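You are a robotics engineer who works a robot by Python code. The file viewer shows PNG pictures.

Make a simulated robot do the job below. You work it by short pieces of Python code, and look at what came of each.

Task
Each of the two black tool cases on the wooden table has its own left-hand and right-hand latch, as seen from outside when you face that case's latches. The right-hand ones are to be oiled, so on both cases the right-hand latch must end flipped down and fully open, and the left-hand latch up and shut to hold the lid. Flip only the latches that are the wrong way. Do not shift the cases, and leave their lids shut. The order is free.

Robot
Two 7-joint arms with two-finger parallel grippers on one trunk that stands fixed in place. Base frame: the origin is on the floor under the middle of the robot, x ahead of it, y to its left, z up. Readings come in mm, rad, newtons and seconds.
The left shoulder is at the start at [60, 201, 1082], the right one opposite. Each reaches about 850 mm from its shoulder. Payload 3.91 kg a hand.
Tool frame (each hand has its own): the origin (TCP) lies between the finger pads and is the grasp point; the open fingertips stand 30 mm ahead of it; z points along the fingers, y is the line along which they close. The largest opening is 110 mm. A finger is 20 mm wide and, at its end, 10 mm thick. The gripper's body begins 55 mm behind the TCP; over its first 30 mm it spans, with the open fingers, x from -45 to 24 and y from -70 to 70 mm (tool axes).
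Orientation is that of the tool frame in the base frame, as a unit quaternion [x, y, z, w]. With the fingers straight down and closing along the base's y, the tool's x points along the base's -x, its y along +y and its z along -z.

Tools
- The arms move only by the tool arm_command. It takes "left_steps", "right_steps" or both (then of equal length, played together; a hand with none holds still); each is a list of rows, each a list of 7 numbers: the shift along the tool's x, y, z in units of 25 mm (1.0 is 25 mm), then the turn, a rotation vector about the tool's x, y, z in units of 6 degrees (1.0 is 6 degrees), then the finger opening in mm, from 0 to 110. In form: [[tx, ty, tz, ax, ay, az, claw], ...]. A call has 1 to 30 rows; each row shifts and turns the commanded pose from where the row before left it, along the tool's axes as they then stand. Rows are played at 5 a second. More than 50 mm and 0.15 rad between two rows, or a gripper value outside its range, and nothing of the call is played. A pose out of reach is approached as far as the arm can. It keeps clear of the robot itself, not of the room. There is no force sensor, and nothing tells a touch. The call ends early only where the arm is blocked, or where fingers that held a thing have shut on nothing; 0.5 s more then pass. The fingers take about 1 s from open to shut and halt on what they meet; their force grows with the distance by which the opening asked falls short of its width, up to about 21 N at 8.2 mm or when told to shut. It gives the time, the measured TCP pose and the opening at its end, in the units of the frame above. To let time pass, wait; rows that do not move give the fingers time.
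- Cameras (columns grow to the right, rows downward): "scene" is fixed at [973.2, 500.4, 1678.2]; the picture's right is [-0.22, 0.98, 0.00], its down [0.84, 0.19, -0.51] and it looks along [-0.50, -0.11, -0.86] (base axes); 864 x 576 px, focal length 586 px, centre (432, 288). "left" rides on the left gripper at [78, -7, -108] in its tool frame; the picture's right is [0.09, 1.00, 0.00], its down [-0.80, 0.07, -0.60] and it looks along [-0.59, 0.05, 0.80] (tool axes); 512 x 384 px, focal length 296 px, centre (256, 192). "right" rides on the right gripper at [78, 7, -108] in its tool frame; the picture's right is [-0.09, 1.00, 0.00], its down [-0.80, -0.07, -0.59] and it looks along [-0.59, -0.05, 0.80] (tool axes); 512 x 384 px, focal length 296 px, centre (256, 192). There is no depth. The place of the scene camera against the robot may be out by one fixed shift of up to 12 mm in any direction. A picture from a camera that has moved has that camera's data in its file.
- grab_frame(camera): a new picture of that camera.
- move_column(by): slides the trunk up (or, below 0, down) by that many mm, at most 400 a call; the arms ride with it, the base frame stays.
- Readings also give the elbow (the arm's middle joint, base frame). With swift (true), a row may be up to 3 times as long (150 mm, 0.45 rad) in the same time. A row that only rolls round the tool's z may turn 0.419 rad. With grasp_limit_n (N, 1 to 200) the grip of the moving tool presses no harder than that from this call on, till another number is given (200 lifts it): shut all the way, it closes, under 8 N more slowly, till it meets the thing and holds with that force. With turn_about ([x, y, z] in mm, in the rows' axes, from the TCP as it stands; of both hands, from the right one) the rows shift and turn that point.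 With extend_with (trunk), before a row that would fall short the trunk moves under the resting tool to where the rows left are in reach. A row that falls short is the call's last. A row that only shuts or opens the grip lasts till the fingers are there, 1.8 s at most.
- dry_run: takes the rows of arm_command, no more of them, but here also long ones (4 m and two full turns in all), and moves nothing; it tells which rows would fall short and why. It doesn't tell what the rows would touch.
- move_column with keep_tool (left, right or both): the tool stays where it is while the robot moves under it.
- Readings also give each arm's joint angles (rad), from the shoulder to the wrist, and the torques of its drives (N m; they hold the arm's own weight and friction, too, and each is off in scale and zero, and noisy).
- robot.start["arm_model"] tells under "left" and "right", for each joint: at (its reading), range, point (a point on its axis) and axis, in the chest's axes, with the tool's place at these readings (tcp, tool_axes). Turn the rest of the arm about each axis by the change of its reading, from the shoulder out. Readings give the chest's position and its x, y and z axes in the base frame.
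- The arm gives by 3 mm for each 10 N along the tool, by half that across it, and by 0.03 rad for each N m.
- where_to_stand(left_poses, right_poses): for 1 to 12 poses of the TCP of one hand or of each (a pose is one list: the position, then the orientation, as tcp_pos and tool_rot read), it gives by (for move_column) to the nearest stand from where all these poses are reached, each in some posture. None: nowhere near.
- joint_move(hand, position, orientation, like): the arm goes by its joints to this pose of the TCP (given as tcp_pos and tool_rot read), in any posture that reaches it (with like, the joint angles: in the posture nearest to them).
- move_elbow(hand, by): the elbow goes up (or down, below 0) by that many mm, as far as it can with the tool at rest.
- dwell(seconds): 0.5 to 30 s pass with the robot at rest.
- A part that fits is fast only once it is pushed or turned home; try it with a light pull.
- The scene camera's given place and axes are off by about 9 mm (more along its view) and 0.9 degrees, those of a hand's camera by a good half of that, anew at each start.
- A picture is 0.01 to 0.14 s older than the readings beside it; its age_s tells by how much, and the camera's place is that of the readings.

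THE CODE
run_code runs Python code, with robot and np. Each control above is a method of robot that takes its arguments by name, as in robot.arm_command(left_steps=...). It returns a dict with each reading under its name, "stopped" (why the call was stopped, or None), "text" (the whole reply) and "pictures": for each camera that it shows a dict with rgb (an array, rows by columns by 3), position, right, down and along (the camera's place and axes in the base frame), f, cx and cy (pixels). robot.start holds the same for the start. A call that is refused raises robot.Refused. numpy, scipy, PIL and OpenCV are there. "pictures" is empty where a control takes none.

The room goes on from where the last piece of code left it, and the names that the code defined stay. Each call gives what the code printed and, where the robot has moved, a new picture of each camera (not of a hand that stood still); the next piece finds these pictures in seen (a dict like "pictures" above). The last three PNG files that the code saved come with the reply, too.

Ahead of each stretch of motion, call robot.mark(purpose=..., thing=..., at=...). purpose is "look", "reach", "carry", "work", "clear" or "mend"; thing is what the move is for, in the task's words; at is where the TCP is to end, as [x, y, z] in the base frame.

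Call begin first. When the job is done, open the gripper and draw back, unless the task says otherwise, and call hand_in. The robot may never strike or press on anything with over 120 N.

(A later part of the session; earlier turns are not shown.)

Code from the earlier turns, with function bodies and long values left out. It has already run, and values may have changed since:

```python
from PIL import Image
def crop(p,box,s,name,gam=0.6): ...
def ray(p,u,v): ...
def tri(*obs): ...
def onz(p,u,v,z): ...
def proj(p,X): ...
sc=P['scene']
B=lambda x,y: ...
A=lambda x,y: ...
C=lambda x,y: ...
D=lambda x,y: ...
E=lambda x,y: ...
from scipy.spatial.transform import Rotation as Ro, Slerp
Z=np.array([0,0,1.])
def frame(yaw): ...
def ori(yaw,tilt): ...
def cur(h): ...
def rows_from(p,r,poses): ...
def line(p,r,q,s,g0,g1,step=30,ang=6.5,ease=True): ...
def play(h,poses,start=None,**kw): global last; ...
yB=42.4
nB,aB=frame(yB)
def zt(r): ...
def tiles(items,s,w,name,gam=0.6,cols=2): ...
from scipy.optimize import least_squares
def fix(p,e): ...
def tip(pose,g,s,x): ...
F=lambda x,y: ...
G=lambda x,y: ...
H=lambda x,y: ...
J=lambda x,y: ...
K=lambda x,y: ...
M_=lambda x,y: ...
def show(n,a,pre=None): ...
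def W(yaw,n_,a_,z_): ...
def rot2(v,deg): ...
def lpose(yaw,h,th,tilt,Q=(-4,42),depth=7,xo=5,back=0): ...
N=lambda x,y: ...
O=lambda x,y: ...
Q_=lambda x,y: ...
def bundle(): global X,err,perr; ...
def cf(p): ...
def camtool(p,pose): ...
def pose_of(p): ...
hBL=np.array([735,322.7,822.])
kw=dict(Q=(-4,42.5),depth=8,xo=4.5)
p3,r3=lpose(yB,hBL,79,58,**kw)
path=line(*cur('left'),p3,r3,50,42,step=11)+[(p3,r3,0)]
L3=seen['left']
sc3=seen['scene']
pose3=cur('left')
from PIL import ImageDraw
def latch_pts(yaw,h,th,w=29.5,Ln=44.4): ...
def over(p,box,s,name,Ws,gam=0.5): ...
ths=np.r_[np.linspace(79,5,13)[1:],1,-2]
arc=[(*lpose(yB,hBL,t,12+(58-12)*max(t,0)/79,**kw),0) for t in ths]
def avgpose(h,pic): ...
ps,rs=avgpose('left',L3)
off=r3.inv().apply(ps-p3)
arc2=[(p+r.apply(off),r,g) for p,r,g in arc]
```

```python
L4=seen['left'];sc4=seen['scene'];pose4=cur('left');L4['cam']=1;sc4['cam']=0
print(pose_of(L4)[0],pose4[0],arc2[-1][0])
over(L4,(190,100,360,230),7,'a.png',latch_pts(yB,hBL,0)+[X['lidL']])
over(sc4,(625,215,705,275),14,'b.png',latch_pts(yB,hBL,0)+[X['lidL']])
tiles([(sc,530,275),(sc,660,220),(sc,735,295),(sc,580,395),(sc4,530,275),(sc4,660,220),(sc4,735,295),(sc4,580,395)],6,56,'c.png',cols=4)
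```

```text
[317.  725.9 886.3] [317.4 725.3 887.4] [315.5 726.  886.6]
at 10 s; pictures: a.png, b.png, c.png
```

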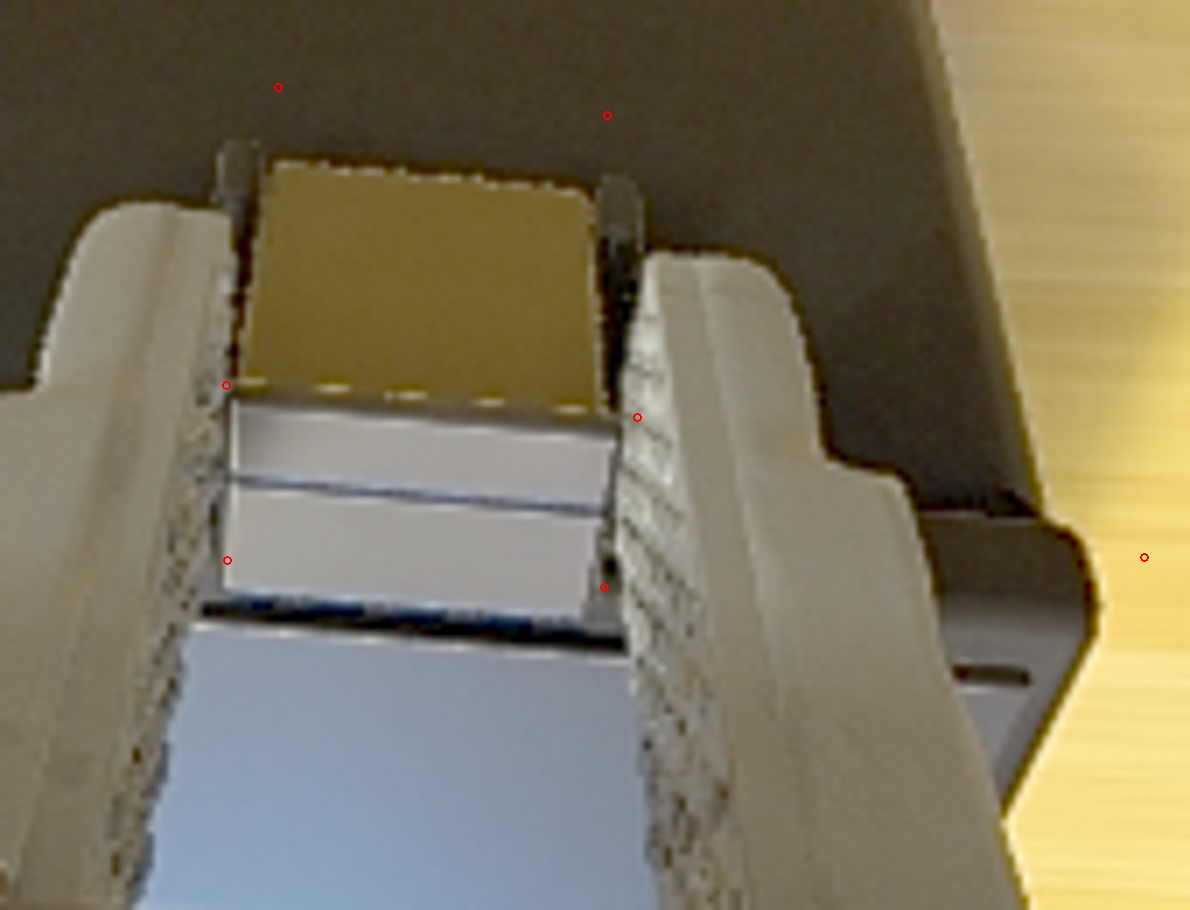

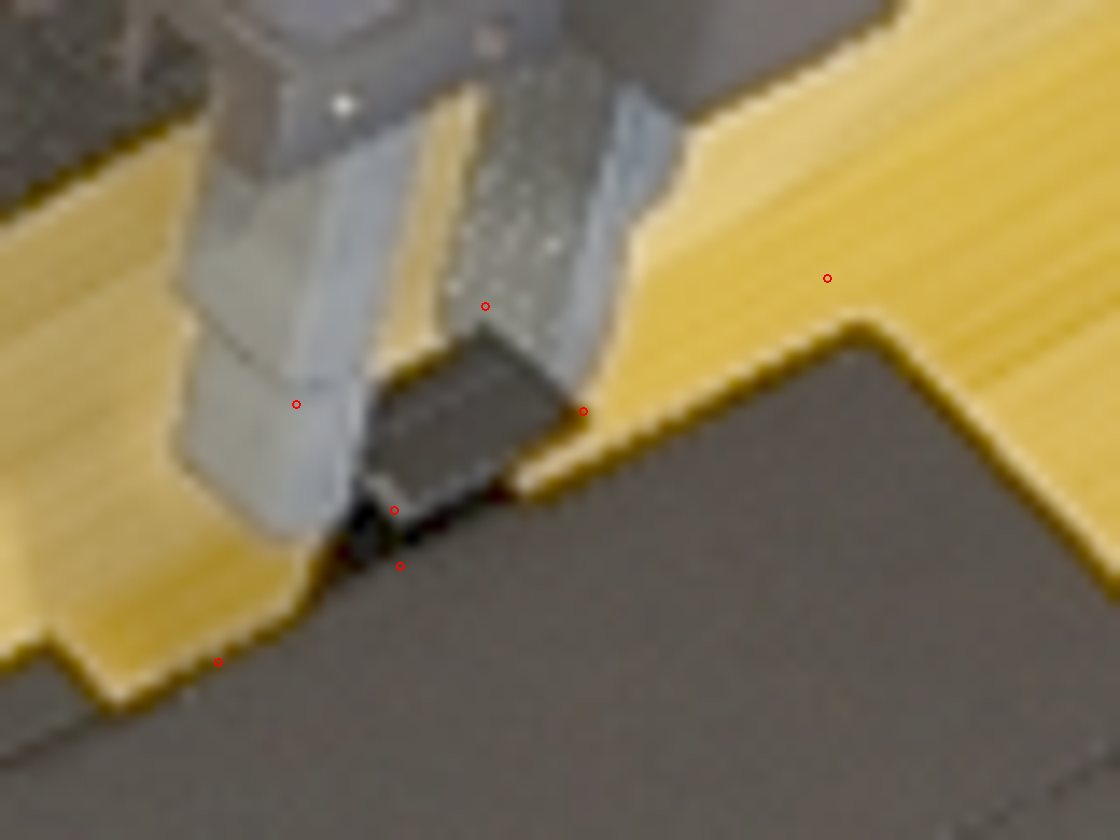

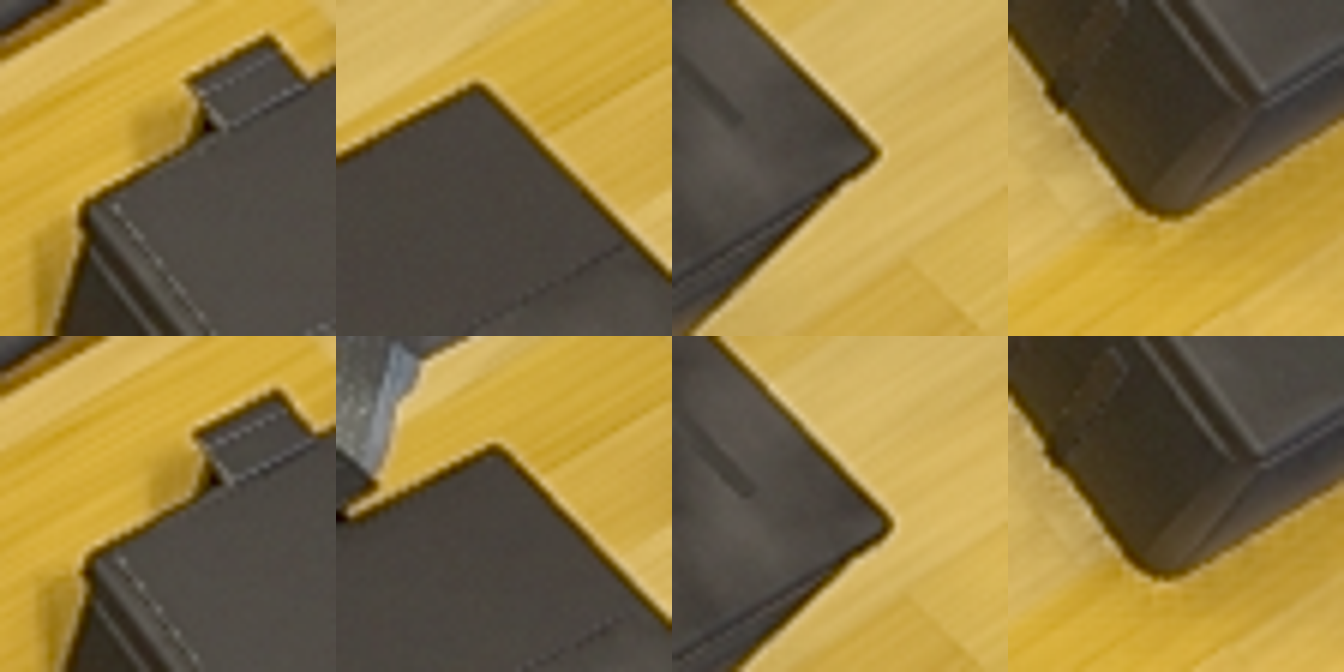

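```python
import cv2
def track(p0,p1,u,v,w=12):
    a=cv2.cvtColor(p0['rgb'],cv2.COLOR_RGB2GRAY);b=cv2.cvtColor(p1['rgb'],cv2.COLOR_RGB2GRAY)
    q,st,e=cv2.calcOpticalFlowPyrLK(a,b,np.float32([[[u-.5,v-.5]]]),None,winSize=(2*w+1,2*w+1),maxLevel=1)
    return q[0,0]+.5
cB=[(544,310,861),(684,234,861),(769,320,861),(607,430,748),(570,287,866)]
cA=[(298,400,912),(434,302,912),(524,396,912),(392,532,748)]
def shift(p,cs,yaw):
    n,a=frame(yaw);U=[];V=[]
    for u,v,z in cs:
        q=track(sc,p,u,v);U.append(onz(cf(sc),u,v,z));V.append(onz(cf(sc),*q,z))
    M=np.c_[n,a];U=np.array(U)@M;V=np.array(V)@M
    u=U-U.mean(0);v=V-V.mean(0);th=np.degrees(np.arctan2((u[:,0]*v[:,1]-u[:,1]*v[:,0]).sum(),(u*v).sum()))
    f=lambda x:rot2(np.array(x)-U.mean(0),th)+V.mean(0)
    print('moves',np.round(V-U,1).tolist(),'turn',round(th,2),'res',np.round([f(x) for x in U]-V,1).tolist())
    return f
fB=shift(sc4,cB,yB);print(fB([735,322.7]),fB([735,143.9]),fB([838,233])-[838,233])
T4=lambda x,y:(L4,190+x/7,100+y/7)
U4=lambda x,y:(sc4,625+x/14,215+y/14)
def fitlatch(yaw,h0,th0,obs,w=29.5,Ln=44.4,sh=(3,3,1.5)):
    def f(x):
        Ws=latch_pts(yaw,x[:3],x[3],w,Ln)
        return np.r_[np.concatenate([proj(cf(p),Ws[i])-[u,v] for i,(p,u,v) in obs]),(x[:3]-h0)/sh]
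    s=least_squares(f,np.r_[h0,th0]);print(s.x,s.fun);return s.x
x=fitlatch(yB,np.r_[fB([735,322.7]),822],10,[(0,T4(233,400)),(1,T4(224,592)),(2,T4(272,160)),(3,T4(620,436)),(4,T4(588,620)),(5,T4(592,190)),(3,U4(485,322)),(4,U4(587,412)),(1,U4(405,520))])
```

```text
moves [[4.8, -1.8], [9.1, -1.9], [9.4, -4.8], [5.0, -4.9], [5.6, -1.7]] turn -0.86 res [[-0.1, -0.1], [0.2, 0.0], [-0.1, -0.0], [-0.1, 0.1], [0.0, -0.1]]
[743.4 320.9] [740.7 142.1] [ 7.  -3.3]
[742.5 322.3 822.4   6.5] [-1.6  0.3 -0.5 -0.2  0.1  0.3  0.9 -0.4  1.  -0.3 -0.1 -0.2  0.6  0.4
  0.7  0.7  0.2  0.1 -0.3  0.5  0.2]
at 10 s; pictures: none, as the robot has not moved
```

```python
ps,rs=avgpose('left',L4)
robot.mark(purpose='mend',thing='left-hand latch of the left tool case',at=ps.tolist())
res=play('left',[(ps,rs,38)],start=(ps,rs))
```

```text
stopped None t 11.4 pos [316.5 726.1 886.5] err [-0.7  0.5 -0.4] angerr [-0.2 -0.7 -0. ] open 39.9
 q [0.84, 0.726, -0.51, 1.176, 0.391, 0.798, -0.644] tau [-2.91, -17.63, -1.79, -4.15, 0.2, -0.29, -0.08]
at 11 s; pictures: scene, left
```

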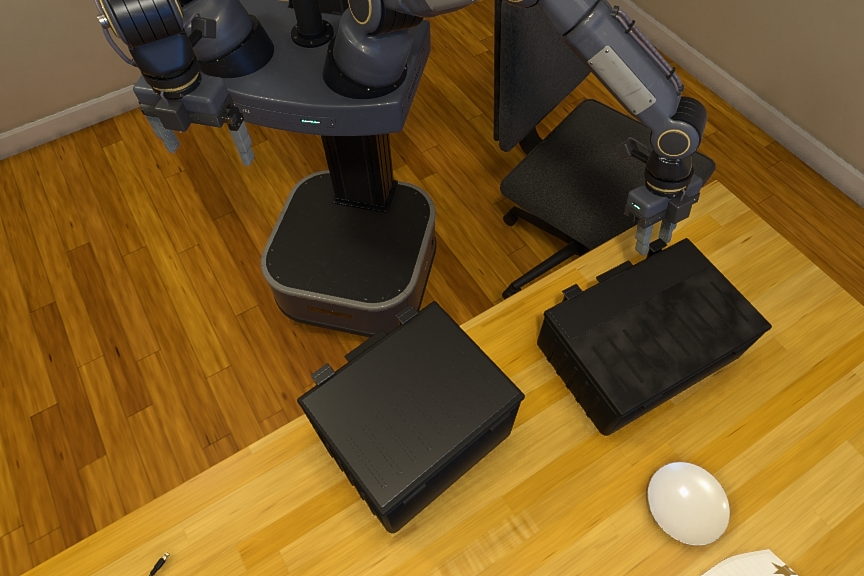

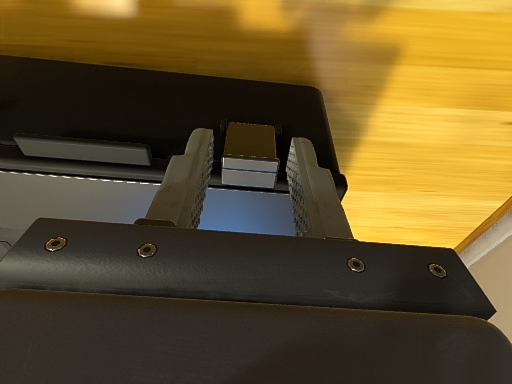

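```python
L5=seen['left'];sc5=seen['scene'];pose5=cur('left');L5['cam']=1;sc5['cam']=0
fB=shift(sc5,cB,yB)
hB2=np.array([743,322,822.2]);yB2=yB-0.86
over(L5,(190,100,360,230),7,'a.png',latch_pts(yB,hB2,7))
over(sc5,(625,215,705,275),14,'b.png',latch_pts(yB,hB2,7))
def naz(Wp,yaw):n,a=frame(yaw);return np.array([Wp@n,Wp@a,Wp[2]])
for z in (856,859,862):print(naz(onz(cf(sc4),*U4(600,455)[1:],z),yB))
# lid front lower edge, from two views
def line_nz(obs,yaw):
    n,a=frame(yaw);A_=[];b=[]
    for (p,u,v),dn in obs:
        o,d=ray(cf(p),u,v);o=np.array([o@n-dn,o[2]]);d=np.array([d@n,d[2]]);m=np.array([-d[1],d[0]])/np.linalg.norm(d);A_.append(m);b.append(m@o)
    return np.linalg.lstsq(np.array(A_),np.array(b),rcond=None)[:2]
print(line_nz([(N(600,575),0),(H(1000,452),0),(T4(960,512),8.8)],yB))
```

```text
moves [[4.8, -1.8], [9.1, -1.9], [9.4, -4.8], [5.0, -4.9], [5.6, -1.7]] turn -0.87 res [[-0.0, -0.1], [0.2, 0.0], [-0.1, -0.0], [-0.1, 0.1], [0.0, -0.1]]
[746.1 342.7 856. ]
[747.2 340.4 859. ]
[748.3 338.1 862. ]
(array([742.4, 847.2]), array([0.]))
at 11 s; pictures: a.png, b.png
```

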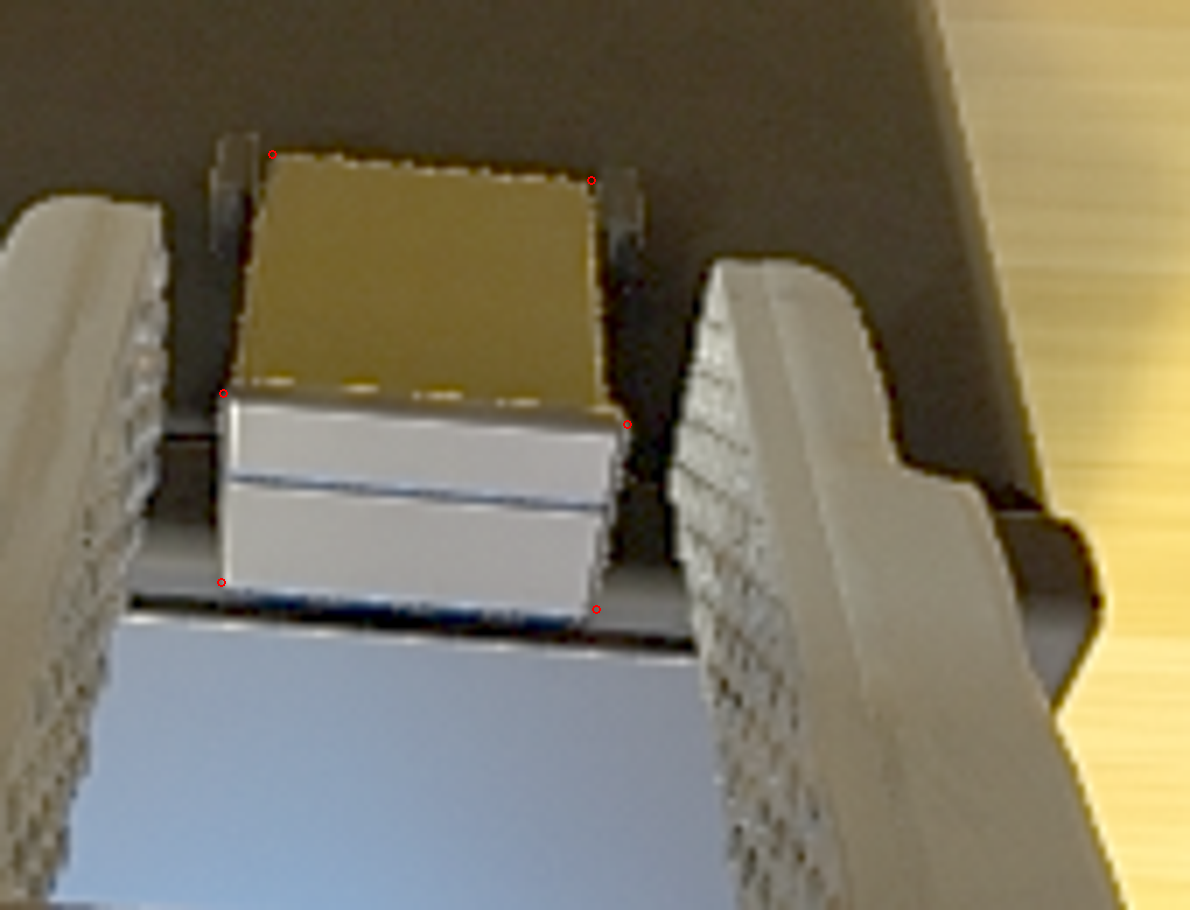

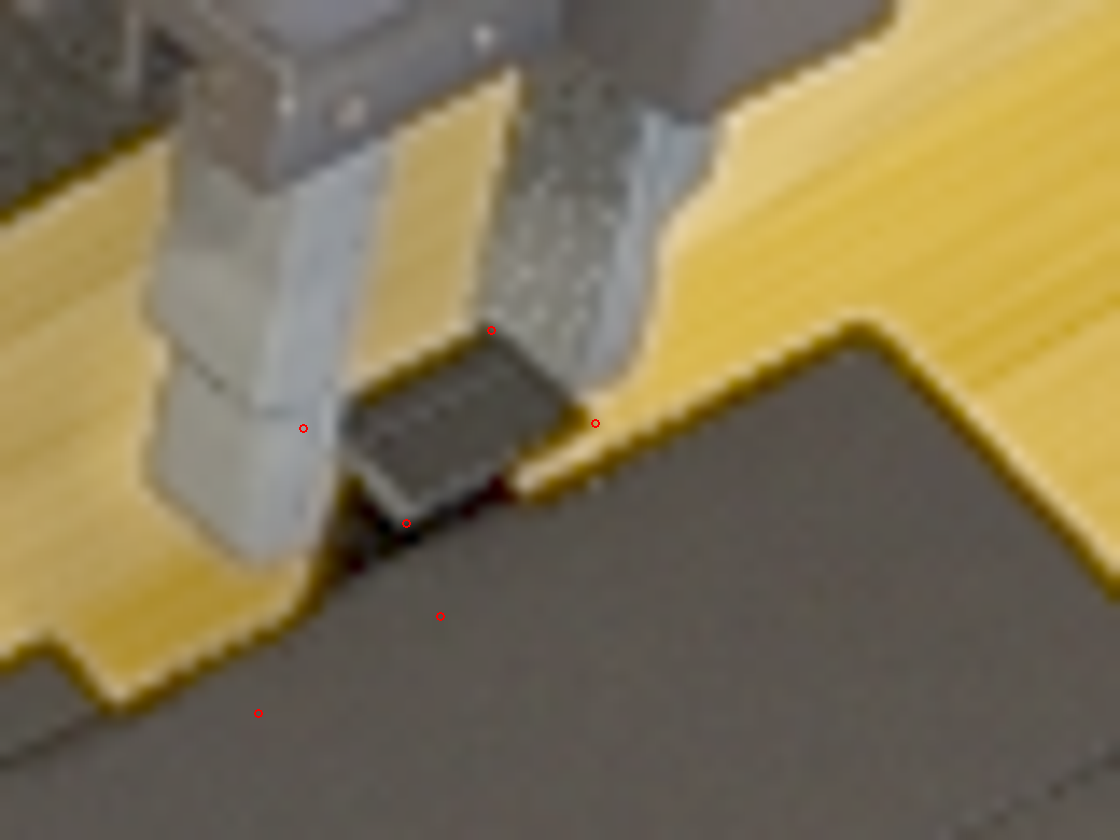

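```python
ps,rs=avgpose('left',L5);print(naz(ps,yB))
def rehinge(h,y0,y1):return naz(W(y0,*h),y1)
a_now=naz(ps+rs.apply([0,0,22]),yB)[1]+0.2
kd=dict(Q=(0,44),depth=28,xo=7)
hnow=np.array([743,a_now,822.2]);yg=yB-0.6
p6,r6=lpose(yg,rehinge(hnow,yB,yg),7.5,7.5,**kd);print(naz(p6,yB))
robot.mark(purpose='mend',thing='left-hand latch of the left tool case',at=p6.tolist())
res=play('left',line(ps,rs,p6,r6,38,38,step=6)+[(p6,r6,0)],start=(ps,rs),grasp_limit_n=20)
L6=robot.grab_frame(camera='left')['pictures']['left'];sc6=robot.grab_frame(camera='scene')['pictures']['scene'];L6['cam']=1;sc6['cam']=0
fB=shift(sc6,cB,yB)
over(L6,(190,100,360,230),7,'a.png',latch_pts(yB,hnow,7.5))
over(sc6,(625,215,705,275),14,'b.png',latch_pts(yB,hnow,7.5))
```

```text
[723.6 322.4 886.5]
[730.1 322.8 866.9]
stopped None t 13.2 pos [321.5 730.3 866.7] err [ 0.  -0.3 -0.2] angerr [-0.1  0.2 -0.2] open 29.7
 q [0.855, 0.824, -0.525, 1.04, 0.367, 0.916, -0.59] tau [-2.26, -18.03, -1.77, -3.21, -0.13, 0.17, -0.2]
moves [[4.5, -1.2], [-190.3, 87.4], [9.6, -4.6], [4.8, -4.6], [5.4, -1.2]] turn 7.92 res [[-18.7, 7.6], [135.3, -84.5], [-66.7, 34.4], [-22.3, 37.3], [-27.6, 5.2]]
at 13 s; pictures: scene, left, a.png, b.png
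```

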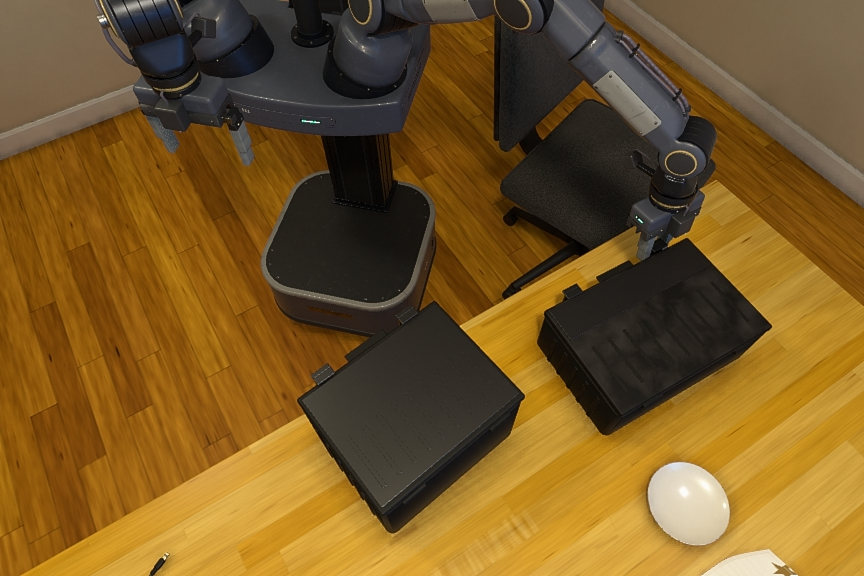

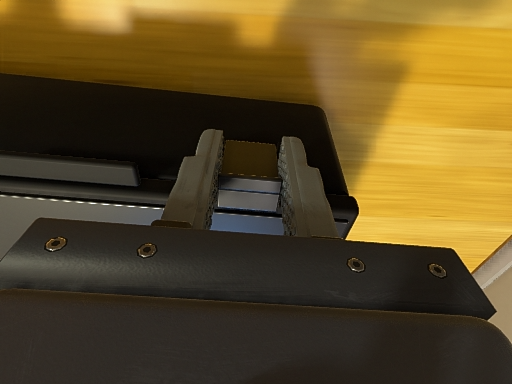

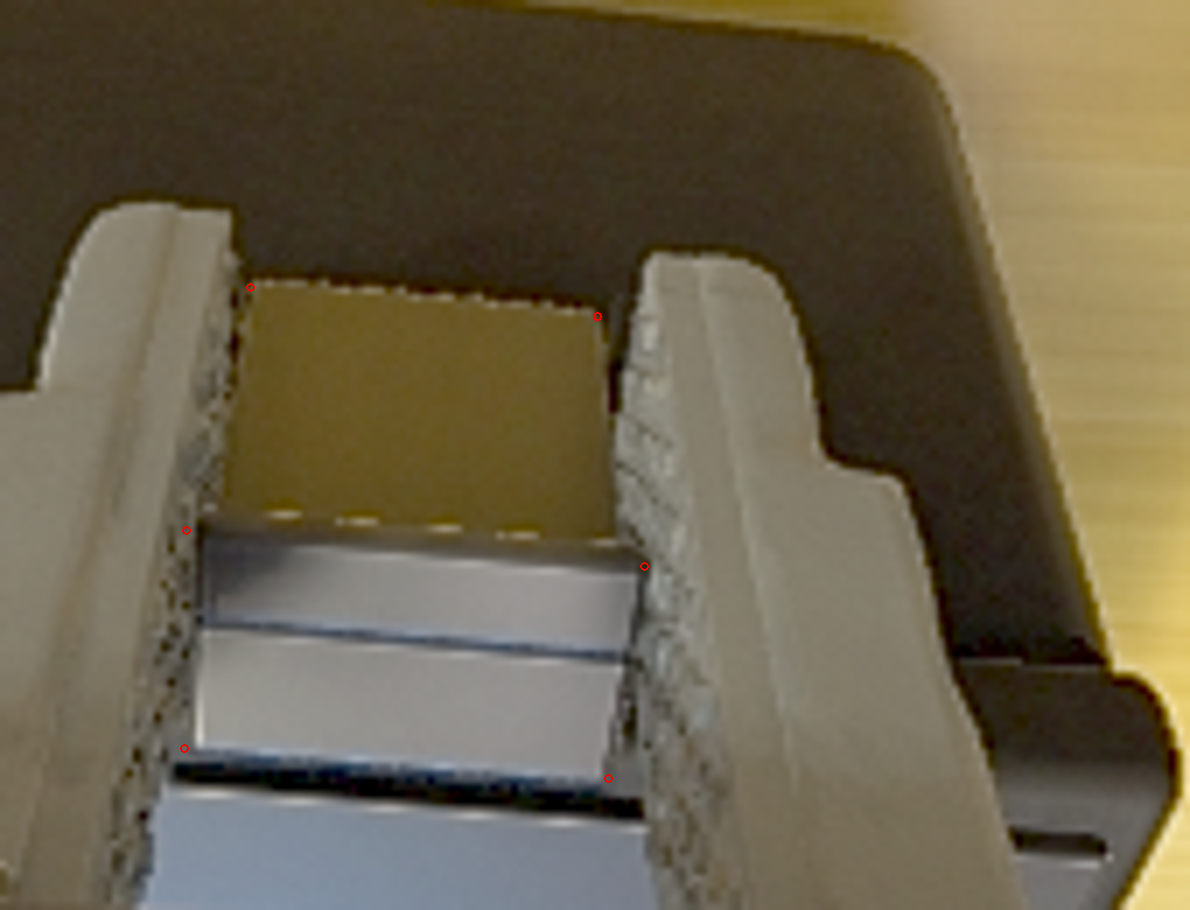

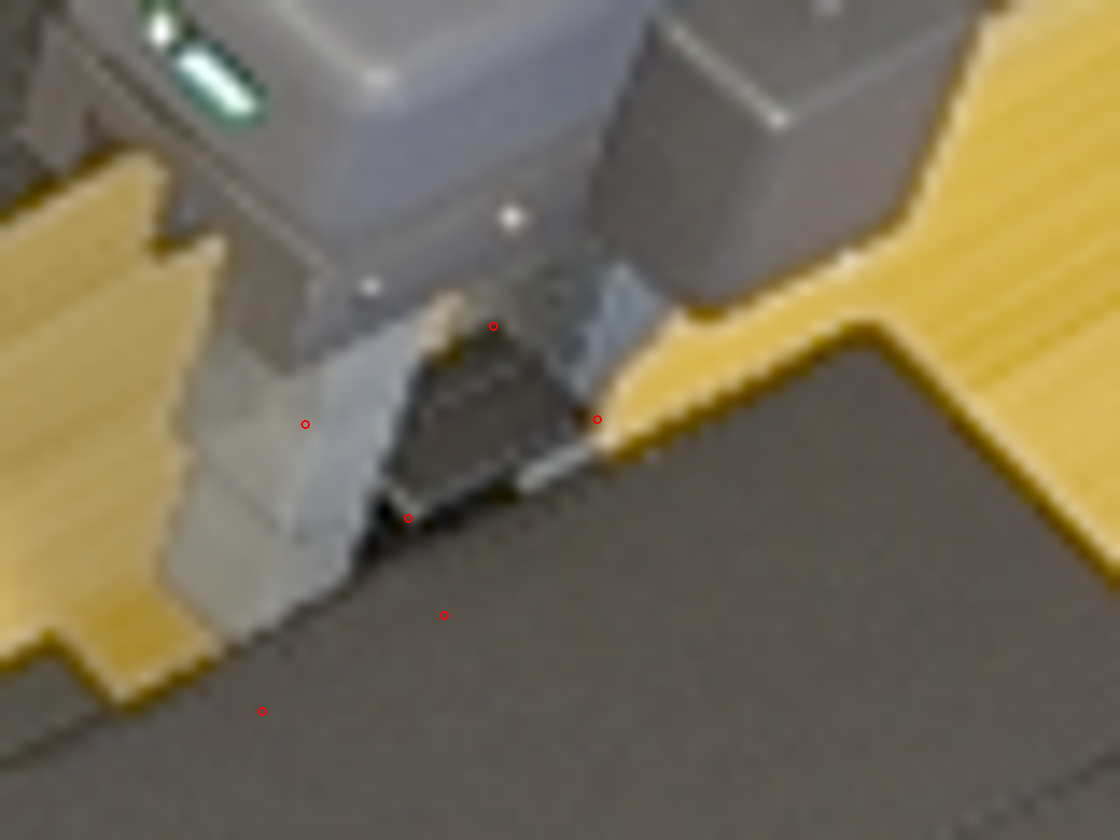

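```python
ps,rs=avgpose('left',L6);off=r6.inv().apply(ps-p6);print(off)
hend=np.array([735.3,a_now+1.3,822.2])
path=[]
for u in np.linspace(0,1,8)[1:]:
    y_=yg+(yB+0.1-yg)*u;t=7.5+(-3-7.5)*u
    p,r=lpose(y_,rehinge(hnow+(hend-hnow)*u,yB,y_),t,t,**kd);path.append((p+r.apply(off),r,0))
robot.mark(purpose='mend',thing='left-hand latch of the left tool case',at=path[-1][0].tolist())
res=play('left',path,start=(ps,r6))
def snap():
    a=robot.grab_frame(camera='left')['pictures']['left'];b=robot.grab_frame(camera='scene')['pictures']['scene'];a['cam']=1;b['cam']=0;return a,b
L7,sc7=snap()
cB2=[cB[i] for i in (0,2,3,4)]
fB=shift(sc7,cB2,yB)
over(L7,(190,100,360,230),7,'a.png',latch_pts(yB,hend,0))
over(sc7,(625,215,705,275),14,'b.png',latch_pts(yB,hend,0))
```

```text
[ 0.3 -0.   0.3]
stopped None t 14.8 pos [320.9 731.9 869. ] err [-0.1  0.2  0.8] angerr [ 0.  -0.5  0.1] open 30.0
 q [0.873, 0.929, -0.562, 0.815, 0.312, 1.19, -0.496] tau [-3.11, -19.21, -2.09, -4.05, -0.02, 0.12, 0.17]
moves [[0.1, 0.5], [3.6, -1.7], [0.2, -1.7], [0.5, 0.7]] turn -0.67 res [[-0.0, 0.1], [-0.1, -0.0], [-0.1, -0.0], [0.2, -0.0]]
at 15 s; pictures: scene, left, a.png, b.png
```

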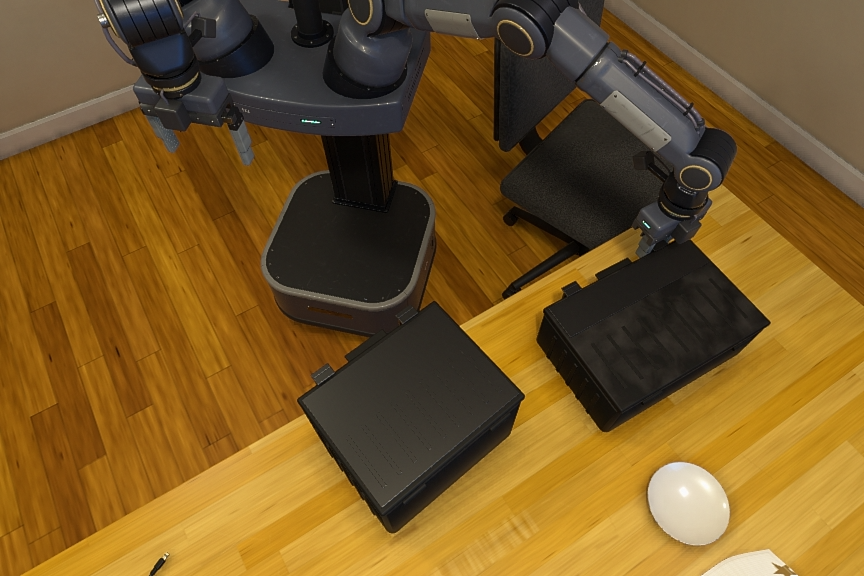

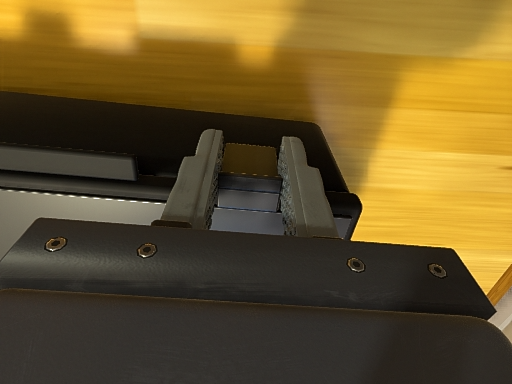

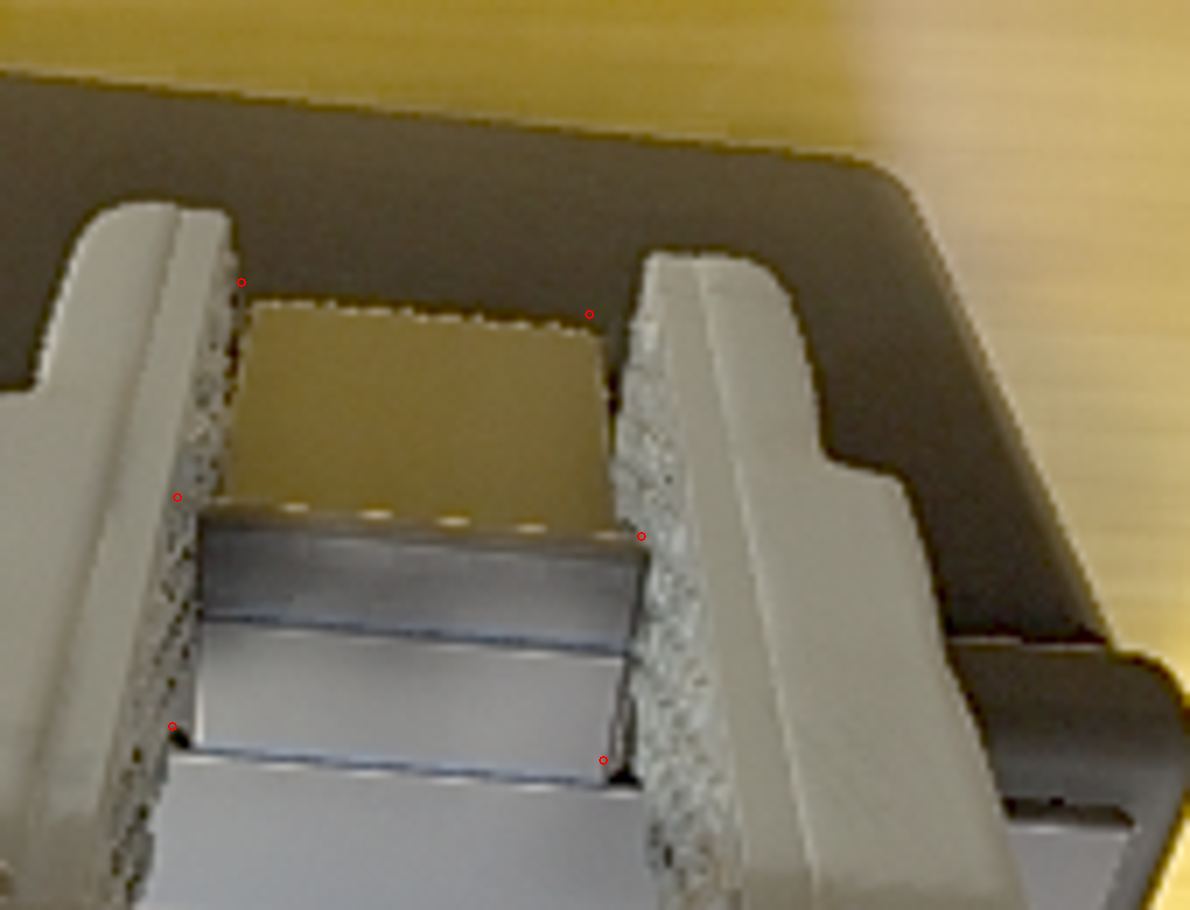

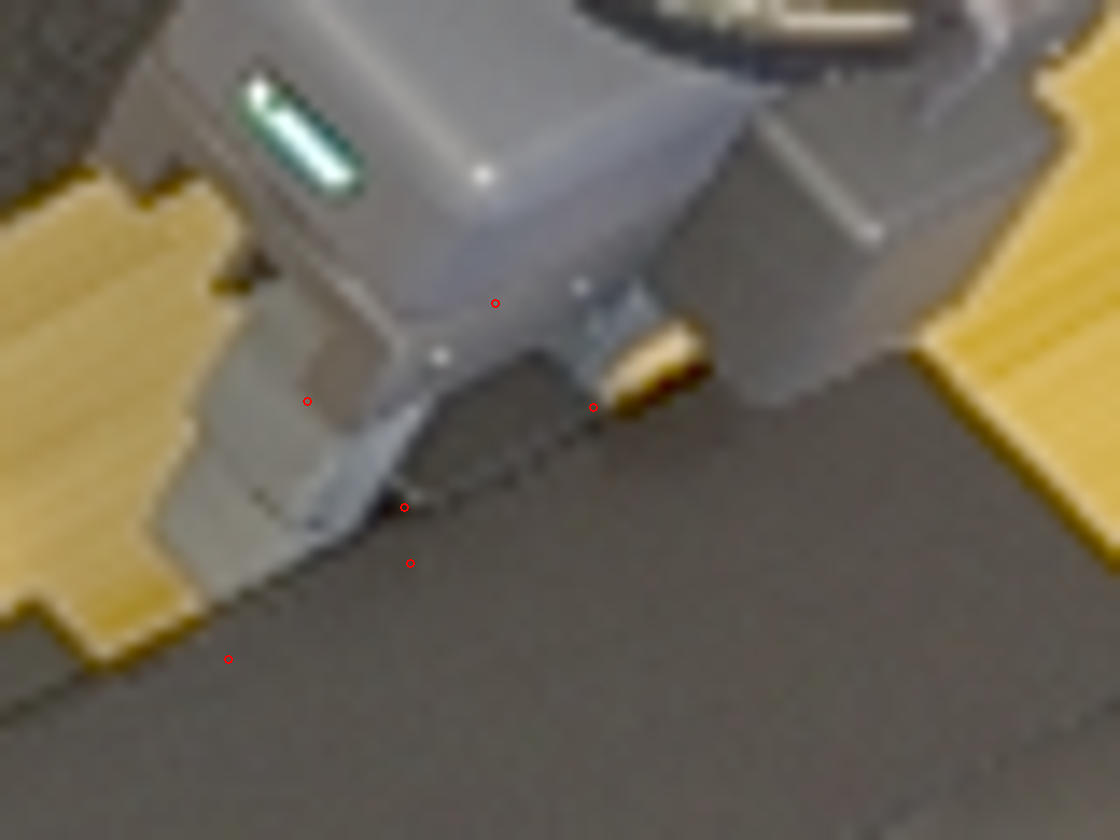

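```python
from scipy.interpolate import BPoly
def curve(ctrl,r0,r1,g0,g1,n,ease=0.6):
    c=BPoly(np.array(ctrl)[:,None,:],[0,1]);t=np.linspace(0,1,400);Pn=c(t);s=np.r_[0,np.cumsum(np.linalg.norm(np.diff(Pn,axis=0),axis=1))];s/=s[-1]
    sl=Slerp([0,1],Ro.concatenate([r0,r1]));out=[]
    for i in range(1,n+1):
        u=i/n;u=min(1,(1-ease)*u+ease*(3*u*u-2*u**3));out.append((c(np.interp(u,s,t)),sl(u),g0+(g1-g0)*u))
    return out
ps,rs=avgpose('left',L7)
yR=yB-0.67
hBR=rehinge(np.r_[fB([735,144.3]),822.2],yB,yR);print(hBR)
kd=dict(Q=(0,44),depth=27,xo=7.5)
p8,r8=lpose(yR,hBR,0,0,**kd)
pre=p8+Z*14-nB*8
ctrl=[ps,ps+Z*50-nB*30,ps+Z*50-nB*35,pre+Z*35-nB*25,pre+Z*35-nB*20,pre]
path=curve(ctrl,rs,r8,48,48,12)
for p,r,g in path:print(naz(p+r.apply([-10,0,30]),yB))
robot.mark(purpose='clear',thing='left-hand latch of the left tool case',at=ps.tolist())
res=play('left',[(ps,rs,48)],start=(ps,rs))
robot.mark(purpose='reach',thing='right-hand latch of the left tool case',at=p8.tolist())
res=play('left',path,start=(ps,rs))
L8,sc8=snap()
fB=shift(sc8,cB[1:4],yB)
over(L8,(170,100,340,230),7,'a.png',latch_pts(yR,hBR,0))
over(sc8,(625,215,705,275),14,'b.png',latch_pts(yB,np.r_[fB([735,323]),822],0))
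```

```text
[734.  153.5 822.2]
[733.7 324.4 846.8]
[725.5 322.4 860. ]
[716.8 311.5 873.1]
[711.7 290.8 880.3]
[709.2 266.7 883.7]
[708.3 241.2 885.1]
[708.4 215.6 885.3]
[709.5 191.1 884.1]
[712.  168.9 881.1]
[717.1 151.4 874.2]
[724.7 145.2 862.4]
[730.2 144.9 853.2]
stopped None t 15.6 pos [320.5 732.  867.4] err [-0.1 -0.2 -0.7] angerr [ 0.1  0.5 -0.3] open 48.0
 q [0.876, 0.937, -0.564, 0.798, 0.311, 1.211, -0.487] tau [-3.65, -19.11, -1.38, -4.57, 0.08, 0.08, -0.08]
stopped None t 18.5 pos [434.5 592.7 884.8] err [ 0.4 -0.   1.6] angerr [ 0.   0.9 -0.2] open 48.0
 q [0.449, 0.82, -0.62, 1.169, 0.25, 1.004, -0.22] tau [-4.6, -16.81, -1.62, -3.95, 0.08, -0.11, -0.08]
moves [[3.0, 0.7], [3.6, -1.7], [0.2, -1.7]] turn -0.64 res [[0.3, -0.1], [-0.2, 0.0], [-0.1, 0.1]]
at 18 s; pictures: scene, left, a.png, b.png
```

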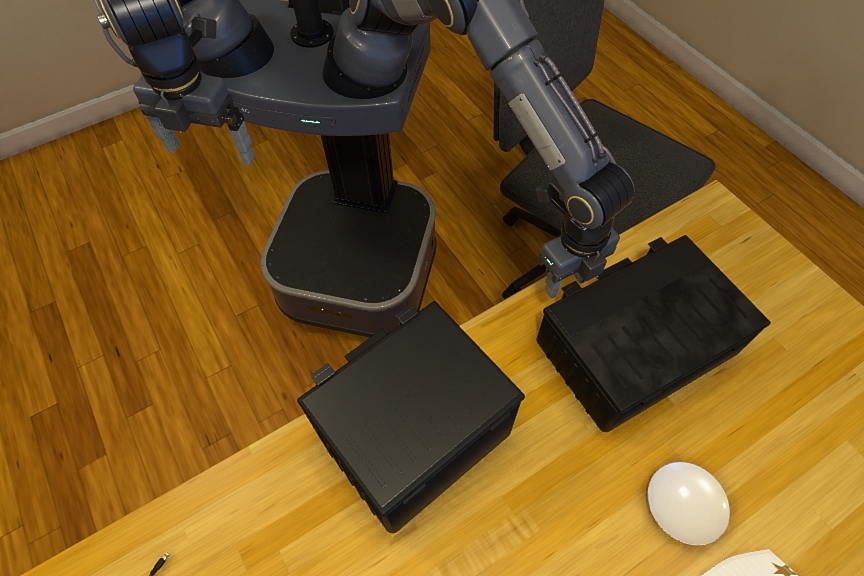

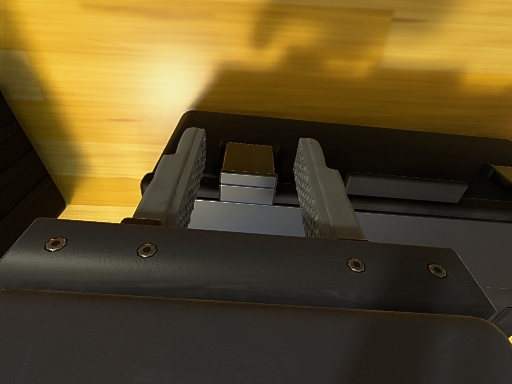

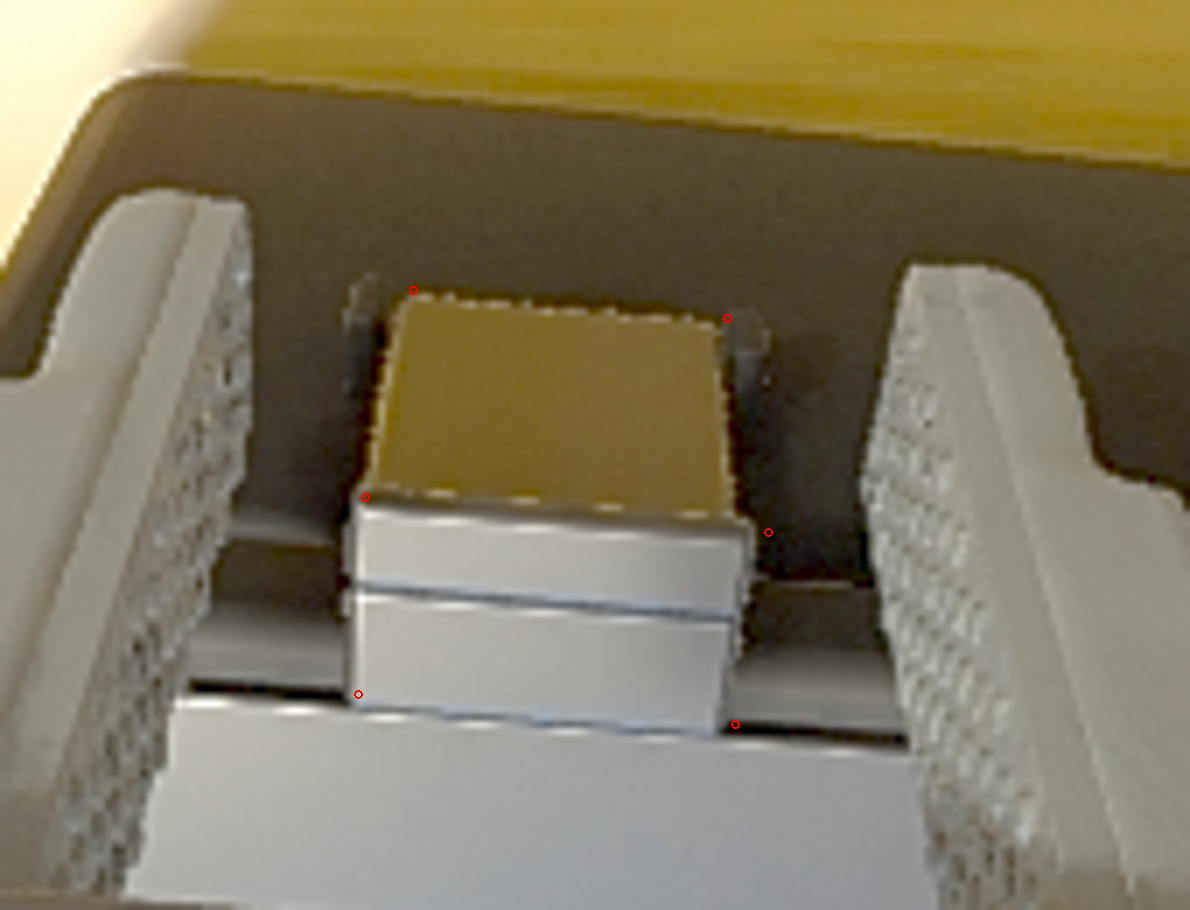

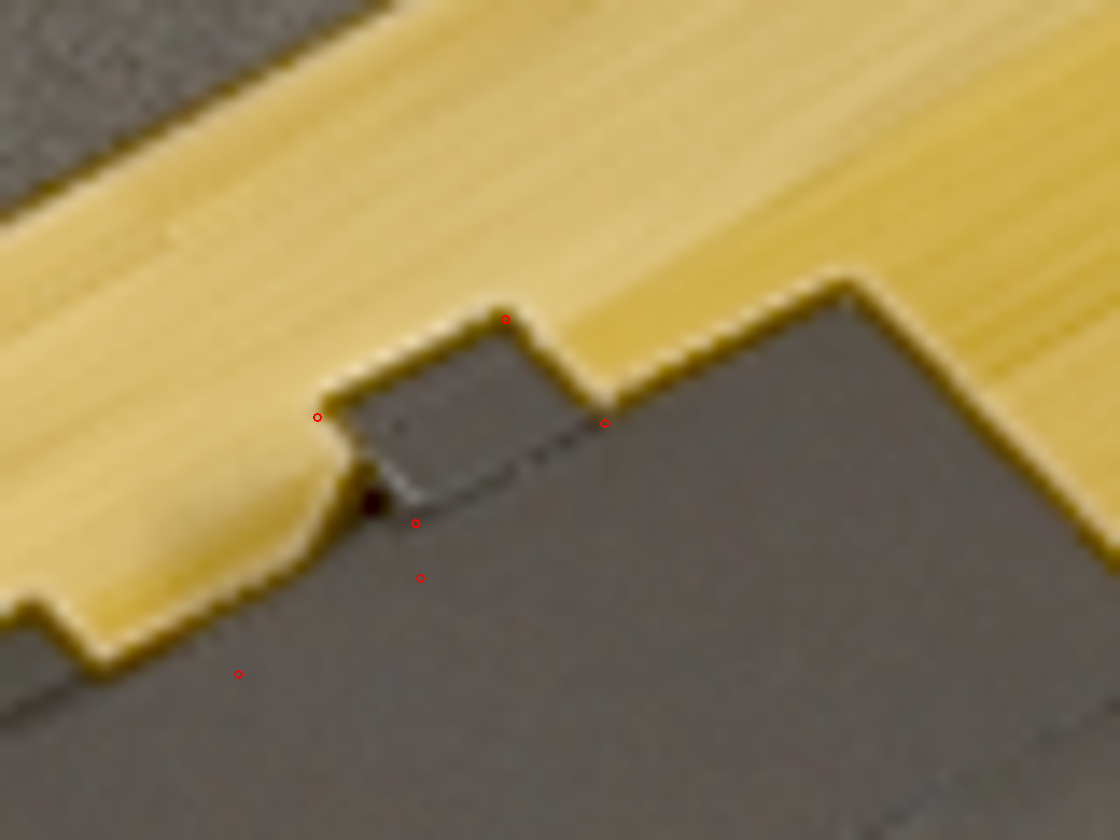

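```python
hBR=np.array([734.4,152.5,822.2])
ps,rs=avgpose('left',L8)
p8,r8=lpose(yR,hBR,0,0,**kd)
res=play('left',line(ps,rs,p8,r8,48,40,step=7)+[(p8,r8,0)],start=(ps,rs),grasp_limit_n=20)
L9,sc9=snap()
fB=shift(sc9,cB[1:4],yB)
over(L9,(170,100,340,230),7,'a.png',latch_pts(yR,hBR,0))
arc=[(*lpose(yR,hBR,t,t,**kd),0) for t in np.arange(5,91,5)]
print(robot.dry_run(left_steps=rows_from(p8,r8,arc))['text'])
```

```text
stopped None t 20.3 pos [440.1 597.9 868.8] err [-0.9  0.3 -0.4] angerr [ 0.1 -0.3 -0.2] open 29.9
 q [0.468, 0.859, -0.607, 1.143, 0.26, 0.969, -0.22] tau [-5.08, -17.5, -1.24, -4.42, 0.32, 0.23, -0.12]
moves [[2.9, 0.5], [3.4, -1.7], [0.3, -1.8]] turn -0.61 res [[0.3, -0.1], [-0.2, 0.0], [-0.1, 0.1]]
every row is in reach
at 20 s; pictures: scene, left, a.png
```

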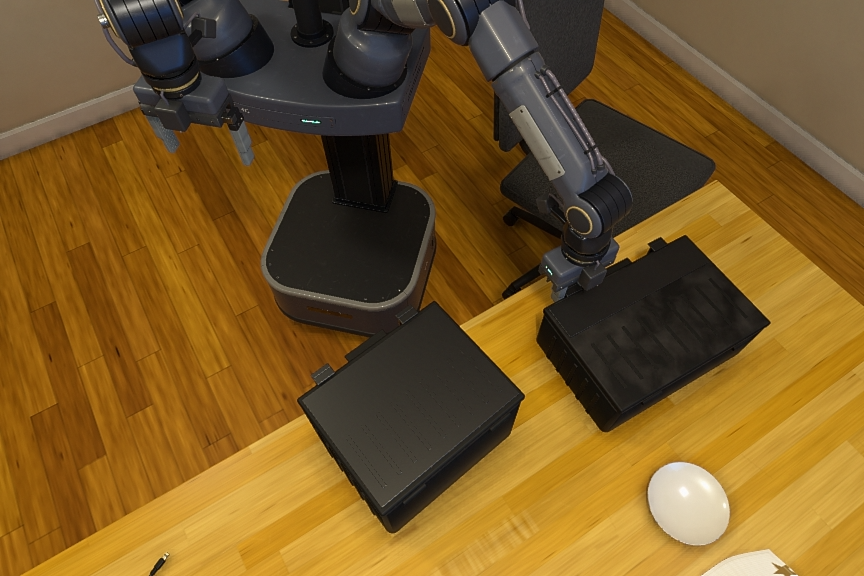

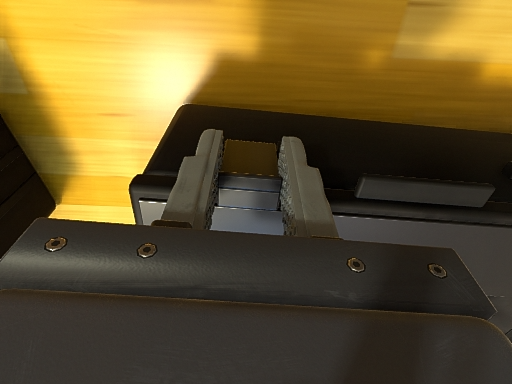

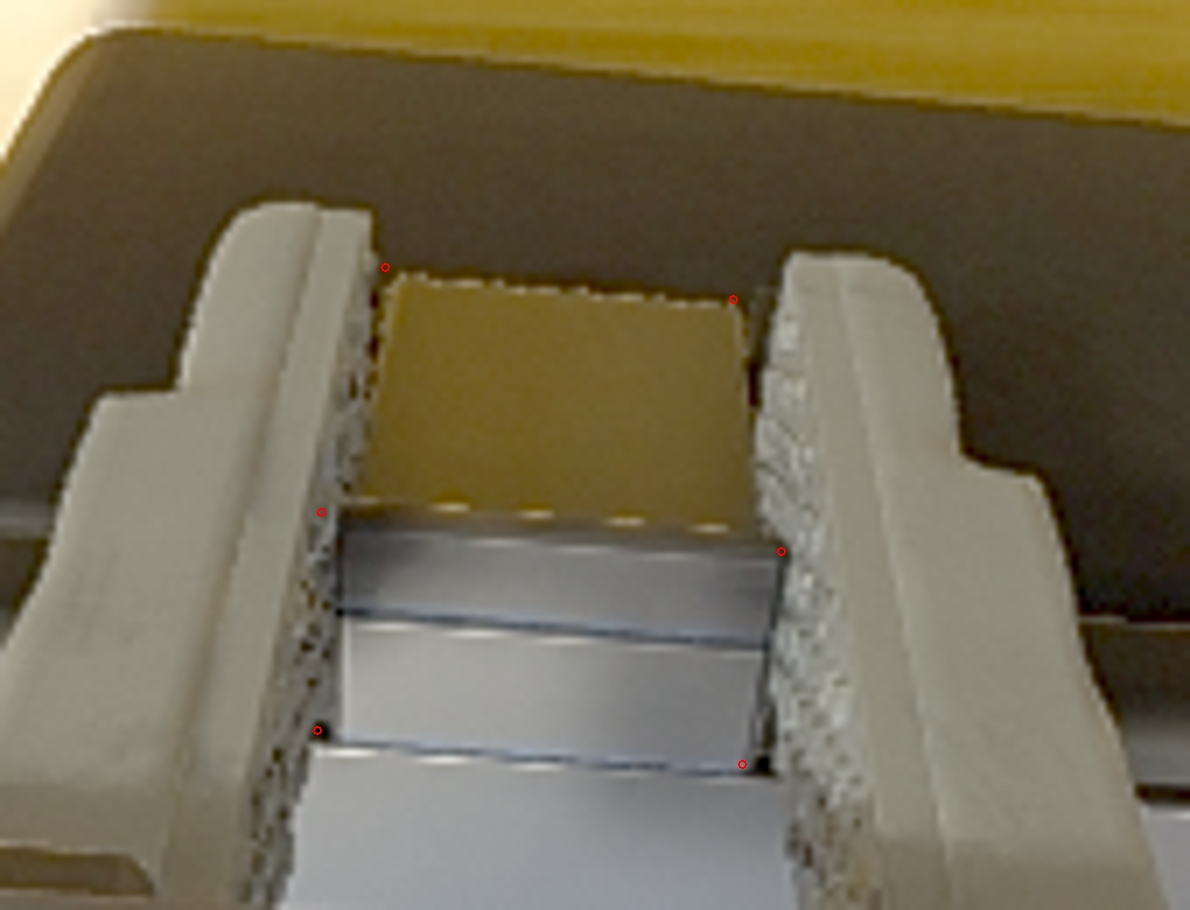

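```python
print('table edge',naz(onz(cf(sc),520,293,748),yR))
ps,rs=avgpose('left',L9);off=r8.inv().apply(ps-p8);print(off)
u=np.linspace(0,1,23)[1:];ths=82*(0.6*u+0.4*(3*u*u-2*u**3))
arc=[]
for t in ths:
    p,r=lpose(yR,hBR,t,t,**kd);arc.append((p+r.apply(off),r,0))
robot.mark(purpose='work',thing='right-hand latch of the left tool case',at=arc[-1][0].tolist())
res=play('left',arc,start=(ps,r8))
L10,sc10=snap()
fB=shift(sc10,cB[0:4],yB)
over(L10,(170,100,340,230),7,'a.png',latch_pts(yR,hBR,80))
over(sc10,(510,245,600,325),12,'b.png',latch_pts(yR,hBR,80))
```

```text
table edge [648.  125.2 748. ]
[-0.5  0.8  1. ]
stopped None t 25.1 pos [412.3 571.4 826.7] err [ 1.  -0.8  5. ] angerr [-0.3 -0.1 -0.1] open 29.9
 q [1.096, 1.047, 0.143, 1.887, -0.297, -1.435, -0.316] tau [-2.31, -12.93, 1.2, 1.24, -0.11, -0.21, -0.06]
moves [[-9.7, 6.4], [1.5, -0.3], [1.8, -3.1], [-2.0, -2.9]] turn -1.58 res [[3.5, -3.7], [0.5, 3.0], [0.1, 0.4], [-4.0, 0.3]]
at 25 s; pictures: scene, left, a.png, b.png
```

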